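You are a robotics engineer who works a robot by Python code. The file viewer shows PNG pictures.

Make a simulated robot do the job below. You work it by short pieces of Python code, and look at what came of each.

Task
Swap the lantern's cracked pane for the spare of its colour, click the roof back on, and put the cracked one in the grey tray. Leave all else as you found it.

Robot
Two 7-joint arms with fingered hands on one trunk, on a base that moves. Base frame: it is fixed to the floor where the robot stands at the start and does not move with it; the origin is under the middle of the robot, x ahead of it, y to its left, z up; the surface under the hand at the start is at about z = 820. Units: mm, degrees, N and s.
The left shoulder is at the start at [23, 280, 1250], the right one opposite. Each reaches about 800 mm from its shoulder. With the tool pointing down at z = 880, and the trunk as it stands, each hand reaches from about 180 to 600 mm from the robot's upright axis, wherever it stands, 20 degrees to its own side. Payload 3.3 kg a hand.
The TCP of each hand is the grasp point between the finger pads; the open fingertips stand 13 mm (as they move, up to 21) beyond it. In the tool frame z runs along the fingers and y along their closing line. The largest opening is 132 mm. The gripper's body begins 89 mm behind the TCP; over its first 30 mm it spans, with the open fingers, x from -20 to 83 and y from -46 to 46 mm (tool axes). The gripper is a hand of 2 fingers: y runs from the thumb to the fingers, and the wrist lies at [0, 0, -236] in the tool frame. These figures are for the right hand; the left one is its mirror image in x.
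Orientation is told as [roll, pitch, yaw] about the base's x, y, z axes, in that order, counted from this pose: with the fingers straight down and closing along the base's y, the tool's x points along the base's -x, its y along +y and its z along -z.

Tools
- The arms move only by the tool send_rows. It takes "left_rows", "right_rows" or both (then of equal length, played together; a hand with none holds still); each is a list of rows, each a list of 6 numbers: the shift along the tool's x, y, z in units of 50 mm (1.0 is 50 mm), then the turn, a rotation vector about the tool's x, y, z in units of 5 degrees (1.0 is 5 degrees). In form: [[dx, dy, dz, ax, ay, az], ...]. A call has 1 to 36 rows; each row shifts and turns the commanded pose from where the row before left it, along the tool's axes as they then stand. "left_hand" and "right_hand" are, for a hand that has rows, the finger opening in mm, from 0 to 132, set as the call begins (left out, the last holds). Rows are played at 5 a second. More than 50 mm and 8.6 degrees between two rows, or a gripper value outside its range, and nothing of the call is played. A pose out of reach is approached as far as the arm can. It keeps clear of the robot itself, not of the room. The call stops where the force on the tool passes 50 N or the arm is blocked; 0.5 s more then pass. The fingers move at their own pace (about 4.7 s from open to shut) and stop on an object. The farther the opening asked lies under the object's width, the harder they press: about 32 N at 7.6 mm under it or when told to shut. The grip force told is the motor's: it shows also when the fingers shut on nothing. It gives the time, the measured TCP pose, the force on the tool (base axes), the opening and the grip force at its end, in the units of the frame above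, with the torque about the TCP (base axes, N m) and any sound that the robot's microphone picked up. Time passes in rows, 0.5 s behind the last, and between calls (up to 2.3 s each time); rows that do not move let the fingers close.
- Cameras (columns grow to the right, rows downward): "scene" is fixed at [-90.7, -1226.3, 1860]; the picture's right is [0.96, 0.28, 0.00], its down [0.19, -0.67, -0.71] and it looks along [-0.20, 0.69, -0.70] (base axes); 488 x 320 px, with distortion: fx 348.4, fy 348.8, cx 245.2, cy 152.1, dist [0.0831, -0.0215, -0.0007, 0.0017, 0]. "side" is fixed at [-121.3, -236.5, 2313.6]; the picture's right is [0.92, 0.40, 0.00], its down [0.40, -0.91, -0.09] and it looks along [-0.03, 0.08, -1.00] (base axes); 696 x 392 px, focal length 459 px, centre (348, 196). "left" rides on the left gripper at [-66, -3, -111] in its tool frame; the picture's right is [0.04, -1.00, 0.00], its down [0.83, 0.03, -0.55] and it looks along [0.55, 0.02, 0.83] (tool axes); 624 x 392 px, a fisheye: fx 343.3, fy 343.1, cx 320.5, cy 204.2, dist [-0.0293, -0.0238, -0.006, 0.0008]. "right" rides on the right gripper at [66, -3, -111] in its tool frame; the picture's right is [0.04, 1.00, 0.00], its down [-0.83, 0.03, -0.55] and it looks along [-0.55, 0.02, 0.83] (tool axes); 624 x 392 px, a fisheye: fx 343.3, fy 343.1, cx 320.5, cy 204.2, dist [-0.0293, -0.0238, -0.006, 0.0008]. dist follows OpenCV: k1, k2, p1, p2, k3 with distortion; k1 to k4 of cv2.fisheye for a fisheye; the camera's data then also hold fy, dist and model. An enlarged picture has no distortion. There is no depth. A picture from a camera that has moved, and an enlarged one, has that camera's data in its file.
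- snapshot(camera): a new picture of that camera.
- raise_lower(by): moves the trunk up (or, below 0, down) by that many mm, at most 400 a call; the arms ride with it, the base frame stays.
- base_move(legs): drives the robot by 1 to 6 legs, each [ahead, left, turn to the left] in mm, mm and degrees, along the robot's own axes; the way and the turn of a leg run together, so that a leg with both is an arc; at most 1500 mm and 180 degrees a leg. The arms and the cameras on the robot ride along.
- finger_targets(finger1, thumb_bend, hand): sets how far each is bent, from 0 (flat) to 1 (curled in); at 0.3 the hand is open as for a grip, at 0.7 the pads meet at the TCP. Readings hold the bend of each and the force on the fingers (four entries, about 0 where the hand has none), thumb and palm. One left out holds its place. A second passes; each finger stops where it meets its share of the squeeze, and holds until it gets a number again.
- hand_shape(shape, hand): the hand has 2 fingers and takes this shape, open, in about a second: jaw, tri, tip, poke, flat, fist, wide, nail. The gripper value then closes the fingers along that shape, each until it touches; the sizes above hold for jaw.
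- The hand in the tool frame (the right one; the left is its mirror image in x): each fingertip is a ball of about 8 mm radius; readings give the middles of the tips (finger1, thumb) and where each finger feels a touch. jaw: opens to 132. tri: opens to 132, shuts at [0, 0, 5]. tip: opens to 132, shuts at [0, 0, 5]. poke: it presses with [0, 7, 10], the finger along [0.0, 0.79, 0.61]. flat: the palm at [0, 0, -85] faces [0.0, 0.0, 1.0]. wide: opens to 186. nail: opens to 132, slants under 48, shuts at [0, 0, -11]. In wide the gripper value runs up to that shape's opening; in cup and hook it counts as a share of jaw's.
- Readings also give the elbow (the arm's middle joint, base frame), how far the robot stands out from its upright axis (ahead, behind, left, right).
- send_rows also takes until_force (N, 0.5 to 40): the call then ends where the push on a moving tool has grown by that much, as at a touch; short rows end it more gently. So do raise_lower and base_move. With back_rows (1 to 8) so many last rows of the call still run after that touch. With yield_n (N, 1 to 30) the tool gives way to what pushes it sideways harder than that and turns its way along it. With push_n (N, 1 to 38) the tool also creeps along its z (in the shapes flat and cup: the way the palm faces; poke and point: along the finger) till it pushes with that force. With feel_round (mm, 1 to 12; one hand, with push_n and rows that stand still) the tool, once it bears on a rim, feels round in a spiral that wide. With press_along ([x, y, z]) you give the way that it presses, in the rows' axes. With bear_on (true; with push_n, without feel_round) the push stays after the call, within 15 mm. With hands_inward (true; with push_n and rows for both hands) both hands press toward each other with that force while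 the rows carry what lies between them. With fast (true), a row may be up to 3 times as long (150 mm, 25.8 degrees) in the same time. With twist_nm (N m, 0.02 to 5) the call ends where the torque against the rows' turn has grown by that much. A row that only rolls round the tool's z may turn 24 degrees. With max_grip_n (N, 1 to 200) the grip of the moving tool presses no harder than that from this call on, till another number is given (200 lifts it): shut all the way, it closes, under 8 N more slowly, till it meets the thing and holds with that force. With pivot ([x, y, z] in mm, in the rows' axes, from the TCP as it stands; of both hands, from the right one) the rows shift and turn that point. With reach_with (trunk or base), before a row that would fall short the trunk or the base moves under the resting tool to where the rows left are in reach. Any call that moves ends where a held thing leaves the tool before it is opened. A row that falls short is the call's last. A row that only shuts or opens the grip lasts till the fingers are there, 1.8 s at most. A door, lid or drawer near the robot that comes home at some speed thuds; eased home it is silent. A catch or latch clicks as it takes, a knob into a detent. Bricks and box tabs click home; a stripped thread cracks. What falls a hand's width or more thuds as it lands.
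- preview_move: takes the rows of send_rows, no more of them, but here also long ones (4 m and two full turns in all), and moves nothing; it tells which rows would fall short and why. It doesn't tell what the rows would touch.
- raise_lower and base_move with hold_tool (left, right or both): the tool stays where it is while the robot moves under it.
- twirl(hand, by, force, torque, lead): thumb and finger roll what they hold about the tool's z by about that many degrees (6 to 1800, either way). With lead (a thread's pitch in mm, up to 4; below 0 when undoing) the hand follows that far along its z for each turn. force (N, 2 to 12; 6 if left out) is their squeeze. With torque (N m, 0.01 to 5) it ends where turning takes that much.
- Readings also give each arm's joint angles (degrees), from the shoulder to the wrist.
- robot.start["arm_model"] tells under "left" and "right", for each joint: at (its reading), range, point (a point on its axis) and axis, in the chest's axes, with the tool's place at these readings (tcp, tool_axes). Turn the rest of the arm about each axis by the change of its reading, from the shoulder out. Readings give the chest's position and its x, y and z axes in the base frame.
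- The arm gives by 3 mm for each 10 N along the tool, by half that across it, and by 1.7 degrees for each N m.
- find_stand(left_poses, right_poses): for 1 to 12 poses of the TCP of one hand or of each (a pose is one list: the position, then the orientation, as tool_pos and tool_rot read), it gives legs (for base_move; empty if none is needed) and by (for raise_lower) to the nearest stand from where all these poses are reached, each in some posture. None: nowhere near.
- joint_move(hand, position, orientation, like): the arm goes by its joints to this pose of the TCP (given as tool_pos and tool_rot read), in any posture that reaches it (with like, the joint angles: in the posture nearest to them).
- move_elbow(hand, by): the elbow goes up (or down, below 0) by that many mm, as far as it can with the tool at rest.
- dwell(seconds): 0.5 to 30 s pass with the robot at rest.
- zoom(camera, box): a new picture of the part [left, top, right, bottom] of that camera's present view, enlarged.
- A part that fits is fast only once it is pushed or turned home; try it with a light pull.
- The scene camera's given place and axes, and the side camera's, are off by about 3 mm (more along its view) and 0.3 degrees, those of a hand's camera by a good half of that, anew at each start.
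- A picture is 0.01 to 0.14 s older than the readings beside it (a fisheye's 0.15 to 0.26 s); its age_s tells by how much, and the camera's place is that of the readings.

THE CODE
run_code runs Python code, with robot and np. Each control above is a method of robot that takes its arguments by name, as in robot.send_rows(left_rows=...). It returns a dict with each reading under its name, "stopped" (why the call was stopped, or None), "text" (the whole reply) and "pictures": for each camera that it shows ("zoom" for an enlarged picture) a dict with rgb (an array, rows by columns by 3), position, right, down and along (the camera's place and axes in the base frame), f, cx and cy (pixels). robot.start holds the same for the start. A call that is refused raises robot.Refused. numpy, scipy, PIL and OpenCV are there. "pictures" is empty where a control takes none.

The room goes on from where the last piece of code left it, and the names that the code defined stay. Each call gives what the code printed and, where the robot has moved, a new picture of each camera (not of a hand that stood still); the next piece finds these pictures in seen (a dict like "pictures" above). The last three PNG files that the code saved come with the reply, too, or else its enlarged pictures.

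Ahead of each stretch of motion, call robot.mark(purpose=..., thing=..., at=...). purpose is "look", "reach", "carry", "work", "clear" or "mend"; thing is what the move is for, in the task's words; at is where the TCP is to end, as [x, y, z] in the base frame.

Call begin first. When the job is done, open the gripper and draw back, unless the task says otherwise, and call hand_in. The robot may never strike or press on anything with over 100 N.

Request:
begin()

```text
The code runs in /workdir/runs/start0.
time_s: 0.0
left_tool_pos: [330.1, 383.2, 1130.5]
left_tool_rot: [0.0, 0.0, -0.1]
left_contact_force: [-0.1, 0.5, 0.1]
left_wrist_torque: [0.01, 0.0, -0.04]
left_gripper_width: 132.0
left_finger_force: 0.1
left_shape: jaw
left_bend: [0.3, 0.3]
left_finger forces: [0.0, 0.0, 0.1, 0.1, 0.1, 0.0]
left_fingertips: [[0.3, 73.8, 4.8], [0.4, -74.9, 4.7]]
left_joint angles: [-17.0, 141.2, 26.1, 114.2, -64.8, 42.0, -125.6]
left_elbow: [120.0, 455.3, 1465.4]
right_tool_pos: [283.1, 6.6, 1062.2]
right_tool_rot: [-0.2, 0.0, 0.0]
right_contact_force: [-1.6, 0.3, -0.2]
right_wrist_torque: [0.02, -0.02, 0.02]
right_gripper_width: 131.9
right_finger_force: 0.0
right_shape: jaw
right_bend: [0.3, 0.3]
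right_finger forces: [0.0, 0.0, 0.1, 0.1, 0.1, 0.0]
right_fingertips: [[0.2, 73.7, 4.2], [0.1, -74.1, 5.7]]
right_joint angles: [116.5, -9.8, -89.1, 95.9, -83.4, 24.7, 107.3]
right_elbow: [278.0, -204.0, 1374.3]
trunk travel left (down, up): [-531.0, 230.0]
robot x, y, heading: [3.0, -0.5, 0.1]
stands out: [420.0, 280.0, 531.0, 338.0]
chest position: [6.3, 2.5, 1249.3]
chest axes: [[0.9999, 0.0, -0.0166], [0.0, 1.0, -0.0019], [0.0166, 0.0019, 0.9999]]
at 0 s; pictures: scene, right, left, side
```

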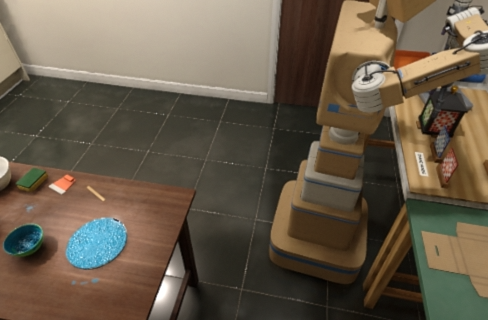

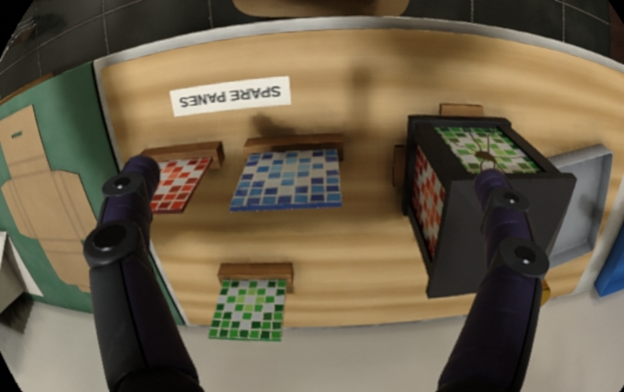

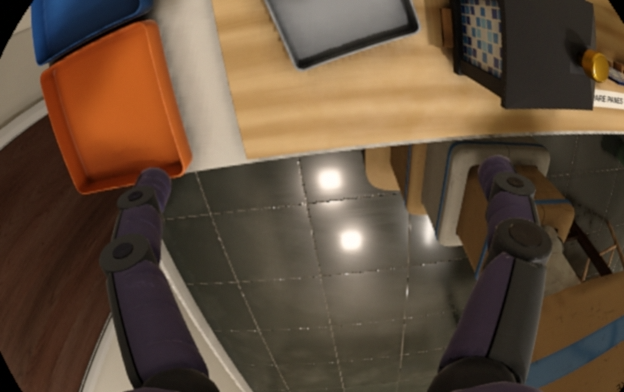

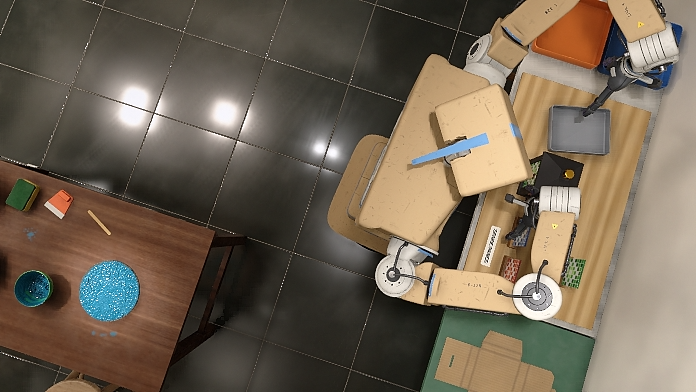

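```python
from PIL import Image
import cv2
print(robot.start.keys())
P=robot.start['pictures']
for k,v in P.items():
    print(k,{a:(b if a!='rgb' else b.shape) for a,b in v.items()})
def Z(cam,box,name):
    r=robot.zoom(camera=cam,box=box)
    p=r['pictures']['zoom']
    Image.fromarray(p['rgb']).save(name+'.png')
    print(name,{a:(b if a!='rgb' else b.shape) for a,b in p.items()})
    return p
z1=Z('right',[380,80,600,310],'z1')
z2=Z('left',[430,0,624,130],'z2')
z3=Z('scene',[400,70,488,200],'z3')
```

```text
dict_keys(['stopped', 'text', 'time_s', 'left_tool_pos', 'left_tool_rot', 'left_contact_force', 'left_wrist_torque', 'left_gripper_width', 'left_finger_force', 'left_shape', 'left_bend', 'left_finger forces', 'left_fingertips', 'left_joint angles', 'left_elbow', 'right_tool_pos', 'right_tool_rot', 'right_contact_force', 'right_wrist_torque', 'right_gripper_width', 'right_finger_force', 'right_shape', 'right_bend', 'right_finger forces', 'right_fingertips', 'right_joint angles', 'right_elbow', 'trunk travel left (down, up)', 'robot x, y, heading', 'stands out', 'chest position', 'chest axes', 'pictures', 'arm_model'])
scene {'position': array([  -90.7, -1226.3,  1860. ]), 'right': array([0.9613, 0.2754, 0.    ]), 'down': array([ 0.193 , -0.6736, -0.7134]), 'along': array([-0.1965,  0.6859, -0.7007]), 'f': 348.4, 'cx': 245.2, 'cy': 152.1, 'fy': 348.8, 'dist': array([ 0.0831, -0.0215, -0.0007,  0.0017,  0.    ]), 'model': 'radial', 'age_s': 0.089, 'rgb': (320, 488, 3)}
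right {'position': array([ 217.5,    3.7, 1172. ]), 'right': array([-0.0415,  0.9992, -0.0023]), 'down': array([0.8332, 0.0359, 0.5517]), 'along': array([ 0.5513,  0.0211, -0.8341]), 'f': 343.3, 'cx': 320.5, 'cy': 204.2, 'fy': 343.1, 'dist': array([-0.0293, -0.0238, -0.006 ,  0.0008]), 'model': 'fisheye', 'age_s': 0.223, 'rgb': (392, 624, 3)}
left {'position': array([ 394.4,  378.9, 1242.8]), 'right': array([-0.0408, -0.9991,  0.0011]), 'down': array([-0.8321,  0.0346,  0.5536]), 'along': array([-0.5531,  0.0217, -0.8328]), 'f': 343.3, 'cx': 320.5, 'cy': 204.2, 'fy': 343.1, 'dist': array([-0.0293, -0.0238, -0.006 ,  0.0008]), 'model': 'fisheye', 'age_s': 0.227, 'rgb': (392, 624, 3)}
side {'position': array([-121.3, -236.5, 2313.6]), 'right': array([0.9164, 0.4003, 0.    ]), 'down': array([ 0.3987, -0.9129, -0.0869]), 'along': array([-0.0348,  0.0797, -0.9962]), 'f': 458.6, 'cx': 348.0, 'cy': 196.0, 'age_s': 0.095, 'rgb': (392, 696, 3)}
z1 {'position': array([ 217.5,    3.7, 1172. ]), 'right': array([-0.0415,  0.9992, -0.0023]), 'down': array([0.8332, 0.0359, 0.5517]), 'along': array([ 0.5513,  0.0211, -0.8341]), 'f': 586.6, 'cx': -102.9, 'cy': 339.7, 'age_s': 0.223, 'rgb': (624, 624, 3)}
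z2 {'position': array([ 394.4,  378.9, 1242.8]), 'right': array([-0.0408, -0.9991,  0.0011]), 'down': array([-0.8321,  0.0346,  0.5536]), 'along': array([-0.5531,  0.0217, -0.8328]), 'f': 325.7, 'cx': -74.7, 'cy': 698.3, 'age_s': 0.227, 'rgb': (624, 624, 3)}
z3 {'position': array([  -90.7, -1226.3,  1860. ]), 'right': array([0.9613, 0.2754, 0.    ]), 'down': array([ 0.193 , -0.6736, -0.7134]), 'along': array([-0.1965,  0.6859, -0.7007]), 'f': 878.7, 'cx': -147.1, 'cy': 202.3, 'age_s': 0.089, 'rgb': (321, 488, 3)}
at 0 s; pictures: z1.png, z2.png, z3.png
```

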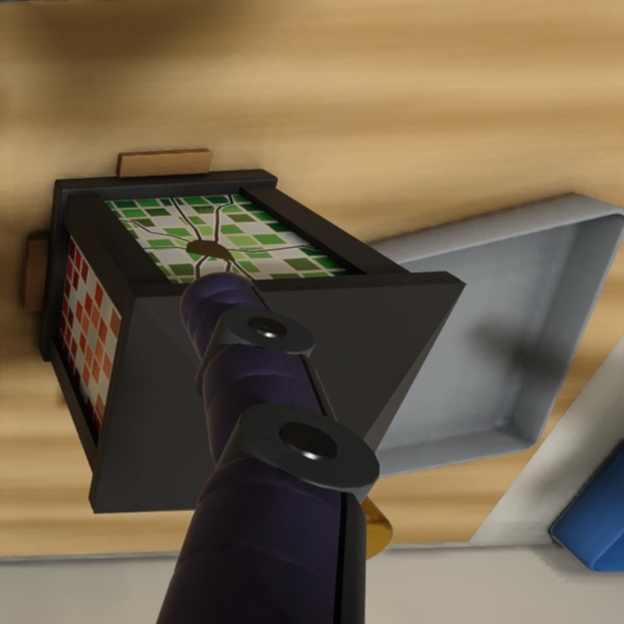

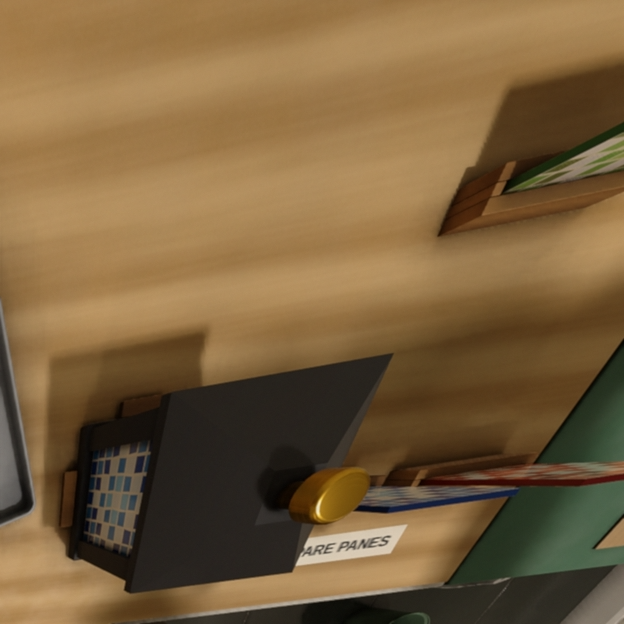

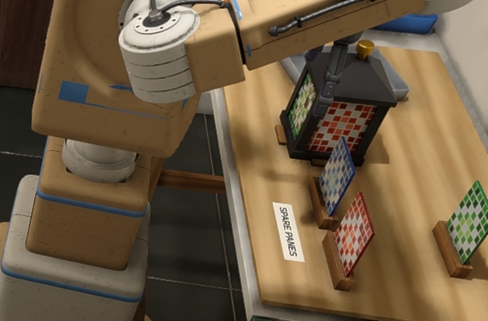

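```python
z4=Z('side',[500,130,620,230],'z4')
z5=Z('side',[480,215,610,315],'z5')
z6=Z('scene',[415,75,485,145],'z6')
```

```text
z4 {'position': array([-121.3, -236.5, 2313.6]), 'right': array([0.9164, 0.4003, 0.    ]), 'down': array([ 0.3987, -0.9129, -0.0869]), 'along': array([-0.0348,  0.0797, -0.9962]), 'f': 1797.8, 'cx': -483.0, 'cy': 258.7, 'age_s': 0.095, 'rgb': (392, 696, 3)}
z5 {'position': array([-121.3, -236.5, 2313.6]), 'right': array([0.9164, 0.4003, 0.    ]), 'down': array([ 0.3987, -0.9129, -0.0869]), 'along': array([-0.0348,  0.0797, -0.9962]), 'f': 1797.8, 'cx': -424.2, 'cy': -74.5, 'age_s': 0.095, 'rgb': (392, 696, 3)}
z6 {'position': array([  -90.7, -1226.3,  1860. ]), 'right': array([0.9613, 0.2754, 0.    ]), 'down': array([ 0.193 , -0.6736, -0.7134]), 'along': array([-0.1965,  0.6859, -0.7007]), 'f': 1633.0, 'cx': -687.2, 'cy': 352.4, 'age_s': 0.089, 'rgb': (321, 488, 3)}
at 0 s; pictures: z4.png, z5.png, z6.png
```

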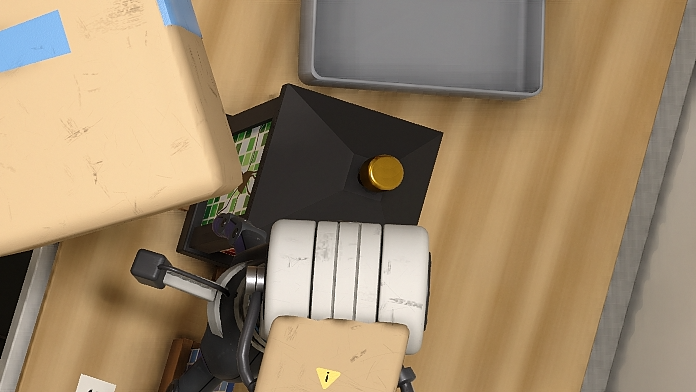

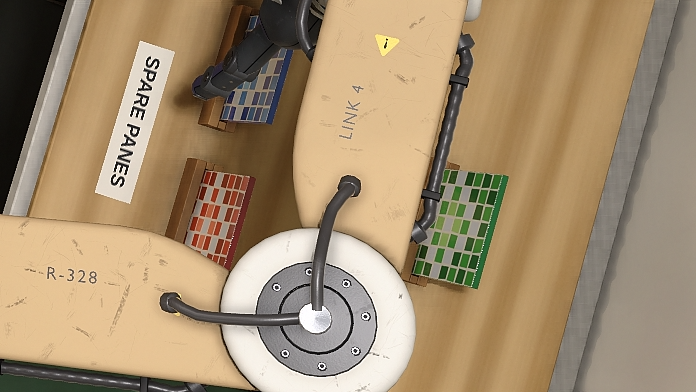

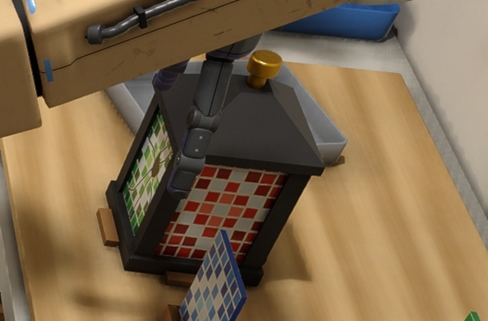

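```python
z7=Z('right',[190,245,310,355],'z7')
z8=Z('side',[500,40,680,190],'z8')
z9=Z('right',[400,90,520,210],'z9')
print(robot.start['arm_model'])
```

```text
z7 {'position': array([ 217.5,    3.7, 1172. ]), 'right': array([-0.0415,  0.9992, -0.0023]), 'down': array([0.8332, 0.0359, 0.5517]), 'along': array([ 0.5513,  0.0211, -0.8341]), 'f': 1536.5, 'cx': 671.2, 'cy': -168.3, 'age_s': 0.223, 'rgb': (624, 624, 3)}
z8 {'position': array([-121.3, -236.5, 2313.6]), 'right': array([0.9164, 0.4003, 0.    ]), 'down': array([ 0.3987, -0.9129, -0.0869]), 'along': array([-0.0348,  0.0797, -0.9962]), 'f': 1198.5, 'cx': -213.4, 'cy': 407.7, 'age_s': 0.095, 'rgb': (392, 696, 3)}
z9 {'position': array([ 217.5,    3.7, 1172. ]), 'right': array([-0.0415,  0.9992, -0.0023]), 'down': array([0.8332, 0.0359, 0.5517]), 'along': array([ 0.5513,  0.0211, -0.8341]), 'f': 1328.9, 'cx': -314.3, 'cy': 567.7, 'age_s': 0.223, 'rgb': (624, 624, 3)}
{'left': {'at': [-17.04, 141.2, 26.14, 114.2, -64.8, 42.03, -125.6], 'range': [[-66.0, 170.0], [-23.0, 147.0], [-147.0, 147.0], [2.0, 144.0], [-84.0, 84.0], [-115.0, 115.0], [-172.0, 172.0]], 'point': [[16.1, 211.8, 1.3], [16.1, 277.9, 1.4], [35.9, 332.5, 66.7], [108.5, 450.2, 219.0], [276.6, 349.6, 178.3], [316.1, 377.4, 126.6], [317.2, 377.6, 71.6]], 'axis': [[0.0, -1.0, -0.0019], [0.957, 0.0006, -0.2901], [-0.2261, -0.6252, -0.747], [0.2584, 0.7009, -0.6648], [-0.5913, -0.4295, -0.6826], [-0.5813, 0.8136, -0.0084], [-0.0193, -0.0035, 0.9998]], 'slides': [False, False, False, False, False, False, False], 'tcp': [320.7, 378.2, -109.7], 'tool_axes': [[-0.9998, 0.0009, -0.0193], [0.0008, 1.0, 0.0035], [0.0193, 0.0035, -0.9998]]}, 'right': {'at': [116.54, -9.78, -89.14, 95.9, -83.42, 24.71, 107.32], 'range': [[-66.0, 170.0], [-23.0, 147.0], [-147.0, 147.0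], [2.0, 144.0], [-84.0, 84.0], [-115.0, 115.0], [-172.0, 172.0]], 'point': [[16.1, -216.5, 0.5], [16.1, -282.5, 0.4], [93.0, -267.8, 39.1], [268.0, -205.4, 127.7], [243.2, -7.1, 119.0], [272.6, 1.9, 55.2], [273.6, 2.0, 0.3]], 'axis': [[0.0, -1.0, -0.0019], [0.4495, 0.0017, -0.8933], [0.8803, 0.1691, 0.4433], [-0.4472, -0.0164, 0.8943], [0.8593, 0.2695, 0.4347], [-0.2978, 0.9546, -0.0033], [0.0185, 0.0023, -0.9998]], 'slides': [False, False, False, False, False, False, False], 'tcp': [277.0, 2.4, -181.1], 'tool_axes': [[-0.9998, -0.0001, -0.0185], [-0.0001, 1.0, 0.0023], [0.0185, 0.0023, -0.9998]]}}
at 0 s; pictures: z7.png, z8.png, z9.png
```

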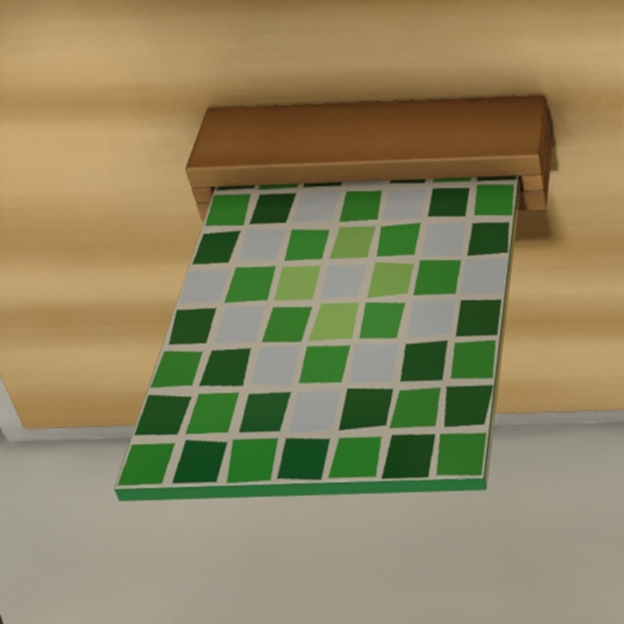

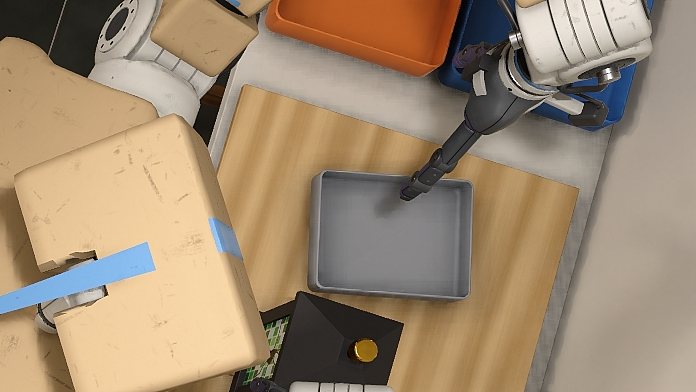

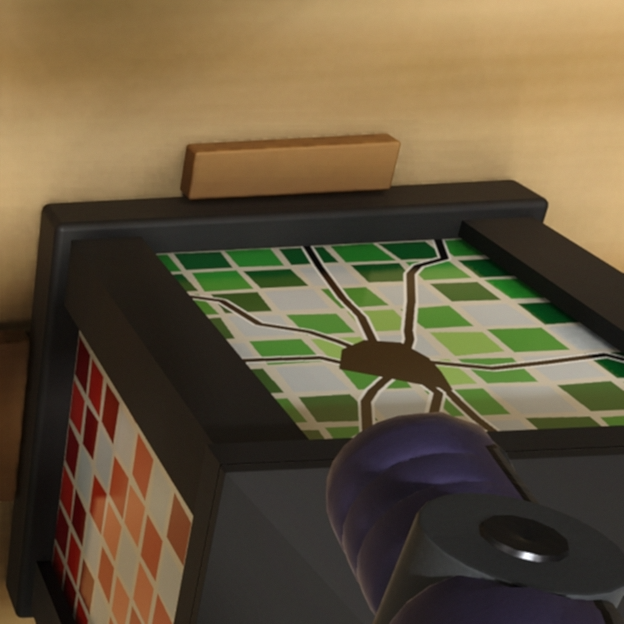

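```python
def ray(p,u,v):
    fx=p['f']; fy=p.get('fy',fx)
    K=np.array([[fx,0,p['cx']],[0,fy,p['cy']],[0,0,1.]])
    if p.get('model')=='fisheye':
        x,y=cv2.fisheye.undistortPoints(np.array([[[u,v]]],float),K,np.array(p['dist'],float))[0,0]
    elif p.get('model')=='radial':
        x,y=cv2.undistortPoints(np.array([[[u,v]]],float),K,np.array(p['dist'],float))[0,0]
    else:
        x,y=(u-p['cx'])/fx,(v-p['cy'])/fy
    d=x*np.array(p['right'])+y*np.array(p['down'])+np.array(p['along'])
    return np.array(p['position'],float),d/np.linalg.norm(d)
def tri(*obs):
    A=np.zeros((3,3));b=np.zeros(3);R=[]
    for p,u,v in obs:
        o,d=ray(p,u,v);M=np.eye(3)-np.outer(d,d);A+=M;b+=M@o;R.append((o,M))
    X=np.linalg.solve(A,b)
    return X.round(1),[round(float(np.linalg.norm(M@(X-o))),1) for o,M in R]
def onz(p,u,v,z):
    o,d=ray(p,u,v);return (o+d*(z-o[2])/d[2]).round(1)
def proj(p,X):
    q=np.array(X,float)-p['position']
    c=np.array([q@p['right'],q@p['down'],q@p['along']])
    fx=p['f']; fy=p.get('fy',fx)
    K=np.array([[fx,0,p['cx']],[0,fy,p['cy']],[0,0,1.]])
    if p.get('model')=='fisheye':
        return cv2.fisheye.projectPoints(c.reshape(1,1,3),np.zeros(3),np.zeros(3),K,np.array(p['dist'],float))[0][0,0]
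    if p.get('model')=='radial':
        return cv2.projectPoints(c.reshape(1,1,3),np.zeros(3),np.zeros(3),K,np.array(p['dist'],float))[0][0,0]
    return np.array([fx*c[0]/c[2]+p['cx'],fy*c[1]/c[2]+p['cy']])
np.set_printoptions(suppress=True,precision=2)
print('knob',tri((z2,337,494),(z4,386,172),(z6,266,57)))
print('roof -x+y',tri((z4,287,84),(z2,131,591),(z1,466,284)))
print('roof +x+y',tri((z4,443,132),(z2,170,394)))
print('roof +x-y',tri((z6,324,168),(z2,392,354),(z1,93,512)))
print('green top -y',tri((z7,117,494),(z5,474,289)))
print('green top +y',tri((z7,485,484),(z5,505,176)))
print('base -x-y top',tri((z1,57,188),(z6,125,257)))
print('board corners', tri((P['left'],247,158),(z8,244,85)))
print('label',tri((P['right'],170,90),(z5,95,193)),tri((P['right'],290,105),(z5,169,52)),tri((P['right'],289,76),(z5,139,41)))
```

```text
knob (array([ 380.2,  166.5, 1041.1]), [2.6, 4.7, 3.8])
roof -x+y (array([312.3, 219.9, 978.5]), [3.8, 3.8, 1.0])
roof +x+y (array([429.9, 233.6, 983.9]), [1.7, 1.7])
roof +x-y (array([446. , 107.5, 975.4]), [2.8, 1.7, 2.7])
green top -y (array([ 550.5, -111. ,  958.9]), [1.9, 1.9])
green top +y (array([541.9, -24.5, 959.2]), [2.1, 2.1])
base -x-y top (array([324.8,  97.9, 847.9]), [0.3, 0.3])
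board corners (array([196.6, 490.2, 827.6]), [3.7, 3.7])
label (array([ 299.2, -149.9,  844.6]), [0.5, 0.5]) (array([310.8, -22. , 858. ]), [2.7, 2.7]) (array([284.8, -23.3, 853.5]), [1.1, 1.1])
at 0 s; pictures: none, as the robot has not moved
```

```python
z10=Z('scene',[405,135,488,205],'z10')
z11=Z('left',[255,0,435,90],'z11')
z12=Z('left',[560,35,624,99],'z12')
```

```text
z10 {'position': array([  -90.7, -1226.3,  1860. ]), 'right': array([0.96, 0.28, 0.  ]), 'down': array([ 0.19, -0.67, -0.71]), 'along': array([-0.2 ,  0.69, -0.7 ]), 'f': 1629.1, 'cx': -670.1, 'cy': 78.2, 'age_s': 0.089, 'rgb': (321, 488, 3)}
z11 {'position': array([ 394.4,  378.9, 1242.8]), 'right': array([-0.04, -1.  ,  0.  ]), 'down': array([-0.83,  0.03,  0.55]), 'along': array([-0.55,  0.02, -0.83]), 'f': 984.3, 'cx': 221.5, 'cy': 842.0, 'age_s': 0.227, 'rgb': (624, 624, 3)}
z12 {'position': array([ 394.4,  378.9, 1242.8]), 'right': array([-0.04, -1.  ,  0.  ]), 'down': array([-0.83,  0.03,  0.55]), 'along': array([-0.55,  0.02, -0.83]), 'f': 781.2, 'cx': -713.5, 'cy': 841.6, 'age_s': 0.227, 'rgb': (624, 624, 3)}
at 0 s; pictures: z10.png, z11.png, z12.png
```

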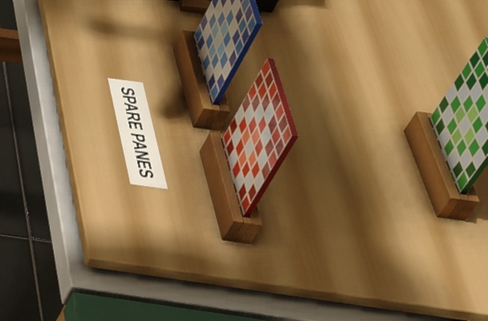

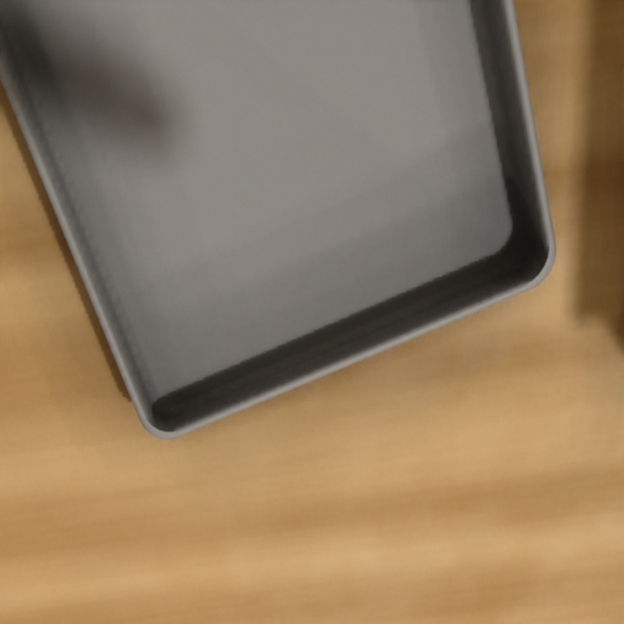

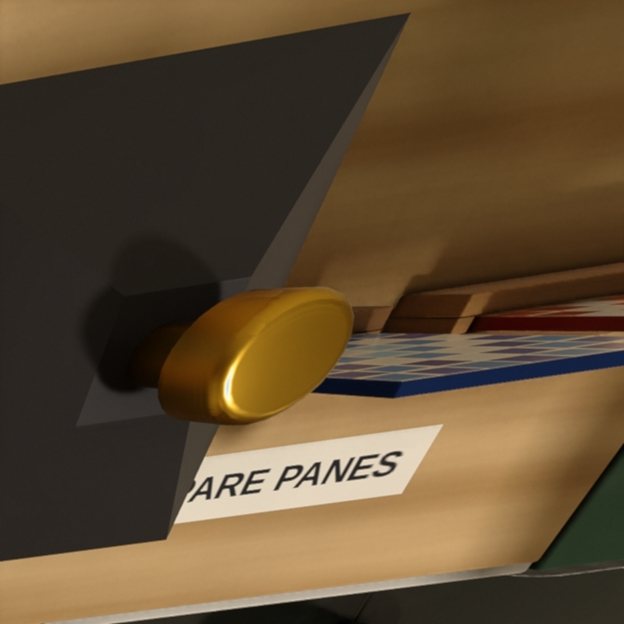

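```python
z13=Z('right',[150,50,350,230],'z13')
z14=Z('side',[535,95,625,165],'z14')
z15=Z('side',[535,145,600,210],'z15')
```

```text
z13 {'position': array([ 217.5,    3.7, 1172. ]), 'right': array([-0.04,  1.  , -0.  ]), 'down': array([0.83, 0.04, 0.55]), 'along': array([ 0.55,  0.02, -0.83]), 'f': 895.9, 'cx': 540.2, 'cy': 519.2, 'age_s': 0.223, 'rgb': (624, 624, 3)}
z14 {'position': array([-121.3, -236.5, 2313.6]), 'right': array([0.92, 0.4 , 0.  ]), 'down': array([ 0.4 , -0.91, -0.09]), 'along': array([-0.03,  0.08, -1.  ]), 'f': 2568.3, 'cx': -951.2, 'cy': 565.6, 'age_s': 0.095, 'rgb': (392, 696, 3)}
z15 {'position': array([-121.3, -236.5, 2313.6]), 'right': array([0.92, 0.4 , 0.  ]), 'down': array([ 0.4 , -0.91, -0.09]), 'along': array([-0.03,  0.08, -1.  ]), 'f': 2765.8, 'cx': -975.8, 'cy': 307.6, 'age_s': 0.095, 'rgb': (392, 696, 3)}
at 0 s; pictures: z13.png, z14.png, z15.png
```

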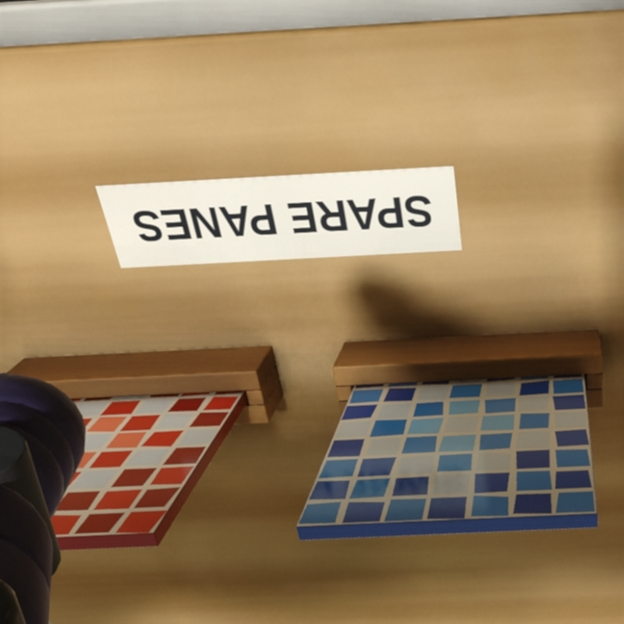

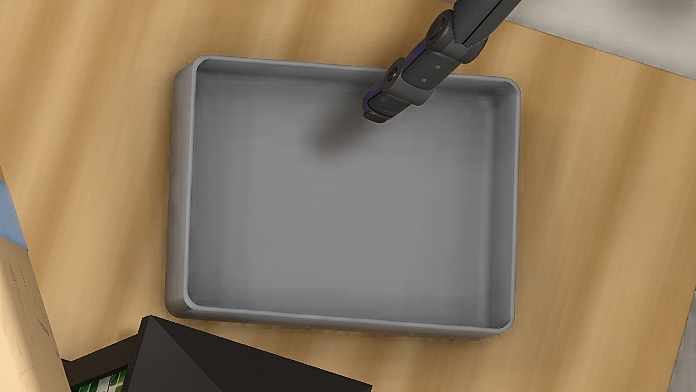

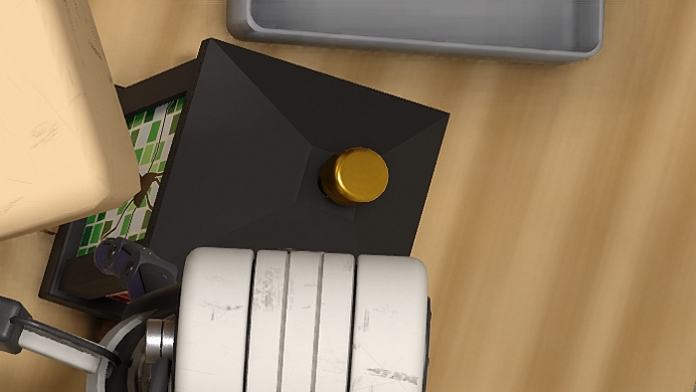

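```python
from scipy.optimize import least_squares
from scipy.spatial.transform import Rotation as Rot
for p,c in [(z1,'right'),(z2,'left'),(z3,'scene'),(z4,'side'),(z5,'side'),(z6,'scene'),(z7,'right'),(z8,'side'),(z9,'right'),(z10,'scene'),(z11,'left'),(z12,'left'),(z13,'right'),(z14,'side'),(z15,'side')]: p['cam']=c
for k in P: P[k]['cam']=k
def Z(cam,box,name=None):
    r=robot.zoom(camera=cam,box=[int(b) for b in box])
    p=r['pictures']['zoom']; p['cam']=cam
    if name: Image.fromarray(p['rgb']).save(name+'.png')
    return p
OBS={
'L1':[(z13,96,186),(z5,95,193),(z10,130,184),(z12,402,493)],
'L2':[(z13,121,268),(z5,130,204),(z10,167,189),(z12,443,424)],
'L3':[(z13,454,166),(z5,139,41),(z10,108,78)],
'L4':[(z13,462,250),(z5,173,52),(z10,142,82)],
'knob':[(z12,291,353),(z15,362,174),(z6,266,57)],
'r-+':[(z15,211,39),(z2,131,591),(z1,466,284)],
'r++':[(z15,449,113),(z2,170,394)],
'r+-':[(z6,324,168),(z12,410,13),(z1,93,512)],
'g-':[(z7,117,494),(z5,474,289)],
'g+':[(z7,485,484),(z5,505,176)],
'b-':[(z13,298,533),(z5,269,124),(z12,398,389),(z10,259,24)],
'red+':[(z13,158,539),(z5,253,177),(z10,271,59)],
'base--':[(z9,55,225),(z6,125,257)],
'tray-+':[(z11,153,432),(z14,198,59),(z1,623,215)],
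'tray--':[(z11,548,275),(z14,187,304)],
}
CAMS=['scene','side','left','right']
COR={c:np.zeros(6) for c in CAMS}
def fix(p,cor=None):
    c=(cor or COR)[p['cam']]
    R=np.array([p['right'],p['down'],p['along']]).T
    q=dict(p);q['position']=np.array(p['position'])+R@c[:3]
    R2=R@Rot.from_rotvec(np.radians(c[3:])).as_matrix()
    q['right'],q['down'],q['along']=R2.T
    return q
def BA(OBS,show=True):
    names=list(OBS)
    X0=np.concatenate([tri(*OBS[n])[0] for n in names])
    def res(x):
        cor={c:x[6*i:6*i+6] for i,c in enumerate(CAMS)}
        r=[]
        for c in CAMS:
            s=np.array([2,2,4,.2,.2,.2])*(1 if c in('scene','side') else .55)
            r+=list(cor[c]/s)
        for j,n in enumerate(names):
            X=x[24+3*j:27+3*j]
            for p,u,v in OBS[n]:
                o,d=ray(fix(p,cor),u,v)
                e=np.cross(d,X-o)
                r+=list(e/(1.0 if p['cam'] in('scene','side') else .6))
        return np.array(r)
    s=least_squares(res,np.concatenate([np.zeros(24),X0]),loss='soft_l1')
    for i,c in enumerate(CAMS): COR[c]=s.x[6*i:6*i+6]
    if show:
        print(COR)
        for n in names: print(n,T(*OBS[n]))
def T(*obs): return tri(*[(fix(p),u,v) for p,u,v in obs])
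def OZ(p,u,v,z): return onz(fix(p),u,v,z)
BA(OBS)
```

```text
{'scene': array([-0.21, -0.63,  2.24,  0.15, -0.03, -0.06]), 'side': array([ 0.03,  0.65,  1.43, -0.14,  0.01,  0.18]), 'left': array([-0.6 ,  0.34,  0.51,  0.02, -0.03,  0.04]), 'right': array([-0.72,  0.3 ,  0.76,  0.02,  0.01, -0.05])}
L1 (array([ 302.9, -154.6,  836.6]), [0.3, 0.4, 0.4, 0.4])
L2 (array([ 332.5, -151.7,  836.6]), [0.1, 0.3, 0.5, 0.3])
L3 (array([290.4, -25.7, 837.1]), [0.3, 0.5, 0.6])
L4 (array([319.6, -23. , 837.3]), [0.4, 0.8, 0.4])
knob (array([ 378.8,  163.9, 1044.5]), [0.7, 0.4, 0.2])
r-+ (array([313.2, 217.9, 977.5]), [0.1, 1.1, 1.1])
r++ (array([432.2, 230. , 978. ]), [0.5, 0.5])
r+- (array([444.2, 108.5, 977.5]), [0.4, 0.2, 0.5])
g- (array([ 555. , -114.7,  954.7]), [0.0, 0.0])
g+ (array([546.1, -27.5, 955.3]), [0.1, 0.1])
b- (array([372.9, -50.1, 930.1]), [20.4, 10.2, 32.7, 12.9])
red+ (array([ 373.9, -103.6,  954.4]), [0.4, 0.5, 0.5])
base-- (array([321.6,  96.7, 855.2]), [1.5, 1.5])
tray-+ (array([321.4, 407.2, 862.9]), [0.2, 0.7, 0.7])
tray-- (array([365.7, 271.3, 865.3]), [0.5, 0.5])
at 0 s; pictures: none, as the robot has not moved
```

```python
OBS['b-']=[(z13,298,533),(z5,269,124),(z10,259,24)]
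del OBS['base--']
BA(OBS)
print('tray',[OZ(z14,*q,864) for q in [(195,55),(184,308),(522,77),(514,335)]])
print('board',OZ(z8,244,85,837),OZ(z8,579,188,837),OZ(z5,655,0,837),OZ(z5,531,391,837),'table edge',OZ(z5,684,0,820),OZ(z5,560,391,820))
Y=95.7
print(robot.find_stand(right_poses=[[379,164,1040,0,0,Y],[379,164,1100,0,0,Y],[550,-71,945,0,0,Y],[550,-71,1000,0,0,Y],[328,159,1100,0,0,Y],[328,159,960,0,0,Y]],left_poses=[[328,159,1100,0,0,Y],[328,159,960,0,0,Y]])['text'])
for q in ([535,85,906],[530,60,906],[460,-60,906],[470,-150,906]):
    print(q,robot.find_stand(right_poses=[q+[0,0,Y]])['text'])
    print(q,robot.find_stand(left_poses=[q+[0,0,Y]])['text'])
print(robot.find_stand(left_poses=[[530,190,906,0,0,Y]])['text'])
```

```text
{'scene': array([-0.08, -0.57,  0.64,  0.13, -0.07, -0.08]), 'side': array([-0.05,  0.66,  0.8 , -0.14, -0.  ,  0.17]), 'left': array([-0.63,  0.33,  1.18,  0.03, -0.05,  0.04]), 'right': array([-0.62,  0.34,  0.73,  0.04,  0.01, -0.03])}
L1 (array([ 302.8, -154.6,  836.1]), [0.1, 0.5, 0.4, 0.1])
L2 (array([ 332.5, -151.7,  836. ]), [0.2, 0.4, 0.4, 0.1])
L3 (array([290.4, -25.6, 836.4]), [0.3, 0.5, 0.5])
L4 (array([319.5, -22.9, 836.8]), [0.5, 0.8, 0.3])
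knob (array([ 378.6,  164.2, 1044.2]), [0.5, 0.2, 0.3])
r-+ (array([313.1, 218.2, 977.4]), [0.0, 0.9, 0.9])
r++ (array([432. , 230.3, 977.8]), [0.6, 0.6])
r+- (array([444. , 108.7, 977.2]), [0.3, 0.1, 0.2])
g- (array([ 555. , -114.7,  954.6]), [0.0, 0.0])
g+ (array([546.1, -27.4, 955.2]), [0.1, 0.1])
b- (array([369.7, -62. , 954.4]), [0.3, 0.4, 0.1])
red+ (array([ 373.9, -103.6,  954.1]), [0.4, 0.5, 0.4])
tray-+ (array([321.3, 407.3, 863. ]), [0.2, 0.8, 0.9])
tray-- (array([365.5, 271.5, 865.1]), [0.6, 0.6])
tray [array([317.8, 408.7, 864. ]), array([365.6, 268.8, 864. ]), array([495.1, 471.5, 864. ]), array([543.9, 329. , 864. ])]
board [196.6 483.5 837. ] [631.2 527.1 837. ] [665.9 173.6 837. ] [ 684.8 -161.6  837. ] table edge [697.  187.9 820. ] [ 715.8 -151.4  820. ]
legs: None
by: None
[535, 85, 906] legs: [[75.0, 150.0, 0.0], [0.0, 0.0, 15.0]]
by: 0.0
[535, 85, 906] legs: [[0.0, 0.0, -30.0]]
by: 0.0
[530, 60, 906] legs: [[75.0, 75.0, 0.0], [0.0, 0.0, 15.0]]
by: 0.0
[530, 60, 906] legs: [[0.0, 0.0, -30.0]]
by: 0.0
[460, -60, 906] legs: [[0.0, 0.0, 15.0]]
by: 0.0
[460, -60, 906] legs: [[0.0, 0.0, -30.0]]
by: 0.0
[470, -150, 906] legs: [[0.0, 0.0, 15.0]]
by: 0.0
[470, -150, 906] legs: [[0.0, -75.0, 0.0], [0.0, 0.0, -30.0]]
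by: 0.0
legs: [[0.0, 0.0, -15.0]]
by: 0.0
at 0 s; pictures: scene, side
```

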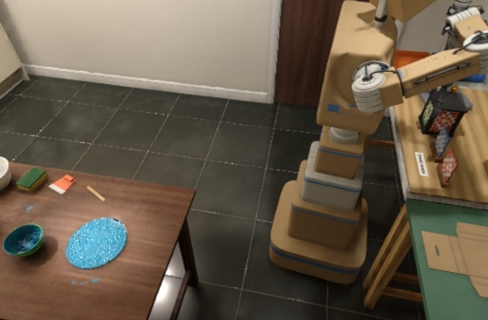

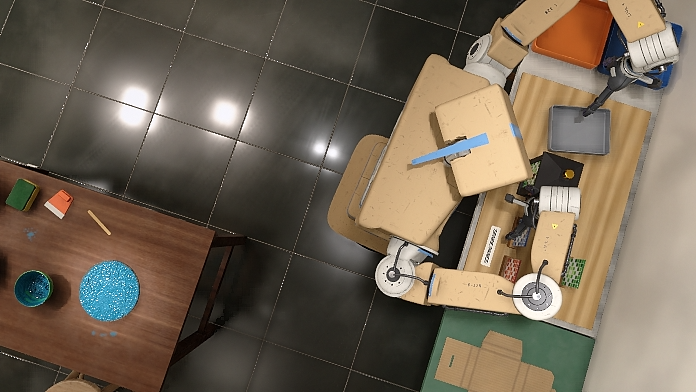

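```python
R0=np.diag([-1.,1,-1])
def RM(rpy): return Rot.from_euler('xyz',rpy,degrees=True).as_matrix()@R0
def RPY(R): return Rot.from_matrix(R@R0.T).as_euler('xyz',degrees=True)
S=dict(robot.start)
def cur(h): return np.array(S[h+'_tool_pos'],float),RM(S[h+'_tool_rot'])
def rows_from(p,R,poses):
    rows=[]
    for q,Q in poses:
        d=R.T@(np.array(q)-p)/50; a=np.degrees(Rot.from_matrix(R.T@Q).as_rotvec())/5
        rows.append([float(x) for x in list(d)+list(a)]); p=np.array(q,float);R=Q
    return rows
def prev(h,*poses):
    p,R=cur(h)
    return robot.preview_move(**{h+'_rows':rows_from(p,R,[(q[:3],RM(q[3:])) for q in poses])})['text']
AM=robot.start['arm_model']
def FK(h,q,chest=None):
    m=AM[h];R=np.eye(3);t=np.zeros(3);pts=[]
    for i in range(7):
        a=np.array(m['axis'][i]);a/=np.linalg.norm(a);p=np.array(m['point'][i])
        pts.append(R@p+t)
        Ri=Rot.from_rotvec(a*np.radians(q[i]-m['at'][i])).as_matrix()
        t=R@(p-Ri@p)+t;R=R@Ri
    cp,C=chest or (np.array(S['chest position']),np.array(S['chest axes']).T)
    return cp+C@(R@np.array(m['tcp'])+t),C@R@np.array(m['tool_axes']).T,[cp+C@x for x in pts]
def IK(h,pose,q0=None,chest=None,marg=2):
    m=AM[h];lo,hi=np.array(m['range']).T;lo=lo+marg;hi=hi-marg
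    q0=np.clip(np.array(S[h+'_joint angles'] if q0 is None else q0,float),lo+.01,hi-.01)
    Rt=RM(pose[3:])
    def f(q):
        p,R,_=FK(h,q,chest)
        return np.concatenate([p-pose[:3],3*np.degrees(Rot.from_matrix(Rt.T@R).as_rotvec()),.005*(q-q0)])
    s=least_squares(f,q0,bounds=(lo,hi),max_nfev=60)
    return s.x.round(0),round(float(np.linalg.norm(s.fun[:6])),1)
print(FK('right',S['right_joint angles']))
for h in('right','left'):
  for q in ([379,164,1040],[379,164,1100],[328,159,960],[328,159,1100],[550,-71,945],[550,-71,1000],[535,85,906],[530,190,906],[240,340,906]):
    print(h,q,IK(h,np.array(q+[0,0,Y])),prev(h,q+[0,0,Y]))
```

```text
last pose from here; it does with the base 141.0 mm ahead and 141.0 to the left; with reach_with the robot looks for a place from which the rows are in reach)
right fingertips at the last pose, as now bent (base frame): [[305.0, 155.0, 1096.0], [452.0, 170.0, 1096.0]]
right [328, 159, 960] (array([ 95., -21., -94.,  70., -70.,   4.,  -4.]), 54.7) right hand would fall short: row 1 (row 1: the arm would meet the robot's body; short by 163.0 mm and 83.0 degrees; no clear posture reaches the last pose from here; it does with the base 0.0 mm ahead and 200.0 to the left; it does with the tool turned by [30.0, 3.0, 0.0] degrees about the base axes; with reach_with the robot looks for a place from which the rows are in reach)
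right fingertips at the last pose, as now bent (base frame): [[254.0, 151.0, 956.0], [401.0, 165.0, 956.0]]
right [328, 159, 1100] (array([ 128.,  -21., -104.,   73.,  -54.,   36.,   12.]), 52.6) right hand would fall short: row 1 (row 1: the arm would meet the robot's body; short by 143.0 mm and 84.0 degrees; no clear posture reaches the last pose from here; it does with the base 0.0 mm ahead and 200.0 to the left; it does with the tool turned by [30.0, 3.0, 0.0] degrees about the base axes; with reach_with the robot looks for a place from which the rows are in reach)
right fingertips at the last pose, as now bent (base frame): [[254.0, 150.0, 1096.0], [401.0, 165.0, 1096.0]]
right [550, -71, 945] (array([  97.,  -20., -145.,   27.,  -53.,   49.,  -32.]), 23.0) right hand would fall short: row 1 (row 1: the arm would meet the robot's body; short by 95.0 mm and 30.0 degrees; no clear posture reaches the last pose from here; it does with the base 100.0 mm ahead and 0.0 to the left; it does with the tool turned by [1.0, -15.0, 0.0] degrees about the base axes; with reach_with the robot looks for a place from which the rows are in reach)
right fingertips at the last pose, as now bent (base frame): [[476.0, -79.0, 941.0], [623.0, -65.0, 941.0]]
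right [550, -71, 1000] (array([ 105.,  -19., -145.,   30.,  -55.,   54.,  -32.]), 22.8) right hand would fall short: row 1 (row 1: the arm would meet the robot's body; short by 99.0 mm and 33.0 degrees; no clear posture reaches the last pose from here; it does with the base 100.0 mm ahead and 0.0 to the left; it does with the tool turned by [1.0, -15.0, 0.0] degrees about the base axes; with reach_with the robot looks for a place from which the rows are in reach)
right fingertips at the last pose, as now bent (base frame): [[476.0, -80.0, 996.0], [623.0, -65.0, 996.0]]
right [535, 85, 906] (array([  94.,  -21., -130.,   40.,  -41.,   27.,  -17.]), 70.4) right hand would fall short: row 1 (row 1: the arm would meet the robot's body; short by 245.0 mm and 77.0 degrees; no clear posture reaches the last pose from here; it does with the base 141.0 mm ahead and 141.0 to the left; with reach_with the robot looks for a place from which the rows are in reach)
right fingertips at the last pose, as now bent (base frame): [[461.0, 77.0, 902.0], [608.0, 91.0, 902.0]]
right [530, 190, 906] (array([ 68., -21., -59.,  35., -53., -37., -71.]), 113.5) right hand would fall short: row 1 (row 1: the arm would meet the robot's body; short by 307.0 mm and 85.0 degrees; no clear posture reaches the last pose from here; it does with the base 212.0 mm ahead and 212.0 to the left; with reach_with the robot looks for a place from which the rows are in reach)
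right fingertips at the last pose, as now bent (base frame): [[456.0, 182.0, 902.0], [603.0, 196.0, 902.0]]
right [240, 340, 906] (array([ 55., -21., -83.,  74., -49., -34., -31.]), 149.6) right hand would fall short: row 1 (row 1: the arm would meet the robot's body; short by 346.0 mm and 90.0 degrees; no clear posture reaches the last pose from here; it does with the base 0.0 mm ahead and 300.0 to the left and the trunk moved by -300.0; with reach_with the robot looks for a place from which the rows are in reach)
right fingertips at the last pose, as now bent (base frame): [[166.0, 332.0, 903.0], [313.0, 346.0, 903.0]]
left [379, 164, 1040] (array([-64., 145.,  77., 115., -71.,  17.,  -1.]), 41.4) left hand would fall short: row 1 (row 1: joint 2, 5 at its end (1 is at the shoulder); short by 87.0 mm and 34.0 degrees; another posture of the arm reaches the last pose; with reach_with the robot looks for a place from which the rows are in reach)
left fingertips at the last pose, as now bent (base frame): [[303.0, 155.0, 1037.0], [451.0, 170.0, 1037.0]]
left [379, 164, 1100] (array([-62., 145.,  88., 112., -81.,  23.,  -3.]), 42.6) left hand would fall short: row 1 (row 1: joint 2, 5 at its end (1 is at the shoulder); short by 93.0 mm and 39.0 degrees; another posture of the arm reaches the last pose; with reach_with the robot looks for a place from which the rows are in reach)
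left fingertips at the last pose, as now bent (base frame): [[303.0, 155.0, 1097.0], [451.0, 170.0, 1097.0]]
left [328, 159, 960] (array([-64., 145.,  60., 127., -54.,   6.,   5.]), 45.8) left hand would fall short: row 1 (row 1: joint 1, 2 at its end (1 is at the shoulder); short by 83.0 mm and 28.0 degrees; another posture of the arm reaches the last pose; with reach_with the robot looks for a place from which the rows are in reach)
left fingertips at the last pose, as now bent (base frame): [[252.0, 150.0, 957.0], [401.0, 165.0, 957.0]]
left [328, 159, 1100] (array([-59., 145.,  88., 122., -79.,  27.,   8.]), 35.1) left hand would fall short: row 1 (row 1: joint 2, 5 at its end (1 is at the shoulder); short by 73.0 mm and 30.0 degrees; another posture of the arm reaches the last pose; with reach_with the robot looks for a place from which the rows are in reach)
left fingertips at the last pose, as now bent (base frame): [[252.0, 150.0, 1097.0], [400.0, 165.0, 1097.0]]
left [550, -71, 945] (array([-64., 145.,  53., 111., -20.,   1.,  -7.]), 244.7) left hand would fall short: row 1 (row 1: joint 2, 5 at its end (1 is at the shoulder); short by 398.0 mm and 71.0 degrees; no clear posture reaches the last pose from here; it does with the base 141.0 mm ahead and -141.0 to the left; with reach_with the robot looks for a place from which the rows are in reach)
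left fingertips at the last pose, as now bent (base frame): [[474.0, -80.0, 942.0], [623.0, -65.0, 942.0]]
left [550, -71, 1000] (array([-64., 145.,  59., 110., -24.,   3.,  -6.]), 227.0) left hand would fall short: row 1 (row 1: joint 2, 5 at its end (1 is at the shoulder); short by 392.0 mm and 72.0 degrees; no clear posture reaches the last pose from here; it does with the base 141.0 mm ahead and -141.0 to the left; it does with the tool turned by [-19.0, -23.0, 0.0] degrees about the base axes; with reach_with the robot looks for a place from which the rows are in reach)
left fingertips at the last pose, as now bent (base frame): [[474.0, -80.0, 997.0], [623.0, -65.0, 997.0]]
left [535, 85, 906] (array([-64., 145.,  44., 107., -24.,   3., -13.]), 160.8) left hand would fall short: row 1 (row 1: joint 2, 5 at its end (1 is at the shoulder); short by 269.0 mm and 60.0 degrees; another posture of the arm reaches the last pose; with reach_with the robot looks for a place from which the rows are in reach)
left fingertips at the last pose, as now bent (base frame): [[459.0, 76.0, 903.0], [608.0, 91.0, 903.0]]
left [530, 190, 906] (array([-64., 145.,  40., 100., -29.,   7., -19.]), 108.9) left hand would fall short: row 1 (row 1: joint 1, 2, 5 at its end (1 is at the shoulder); short by 186.0 mm and 50.0 degrees; another posture of the arm reaches the last pose; with reach_with the robot looks for a place from which the rows are in reach)
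left fingertips at the last pose, as now bent (base frame): [[454.0, 181.0, 903.0], [602.0, 196.0, 903.0]]
left [240, 340, 906] (array([-54., 135.,  24., 139., -46., -10.,  -9.]), 0.0) every row is in reach
left fingertips at the last pose, as now bent (base frame): [[164.0, 331.0, 903.0], [312.0, 346.0, 903.0]]
at 0 s; pictures: scene, side
```

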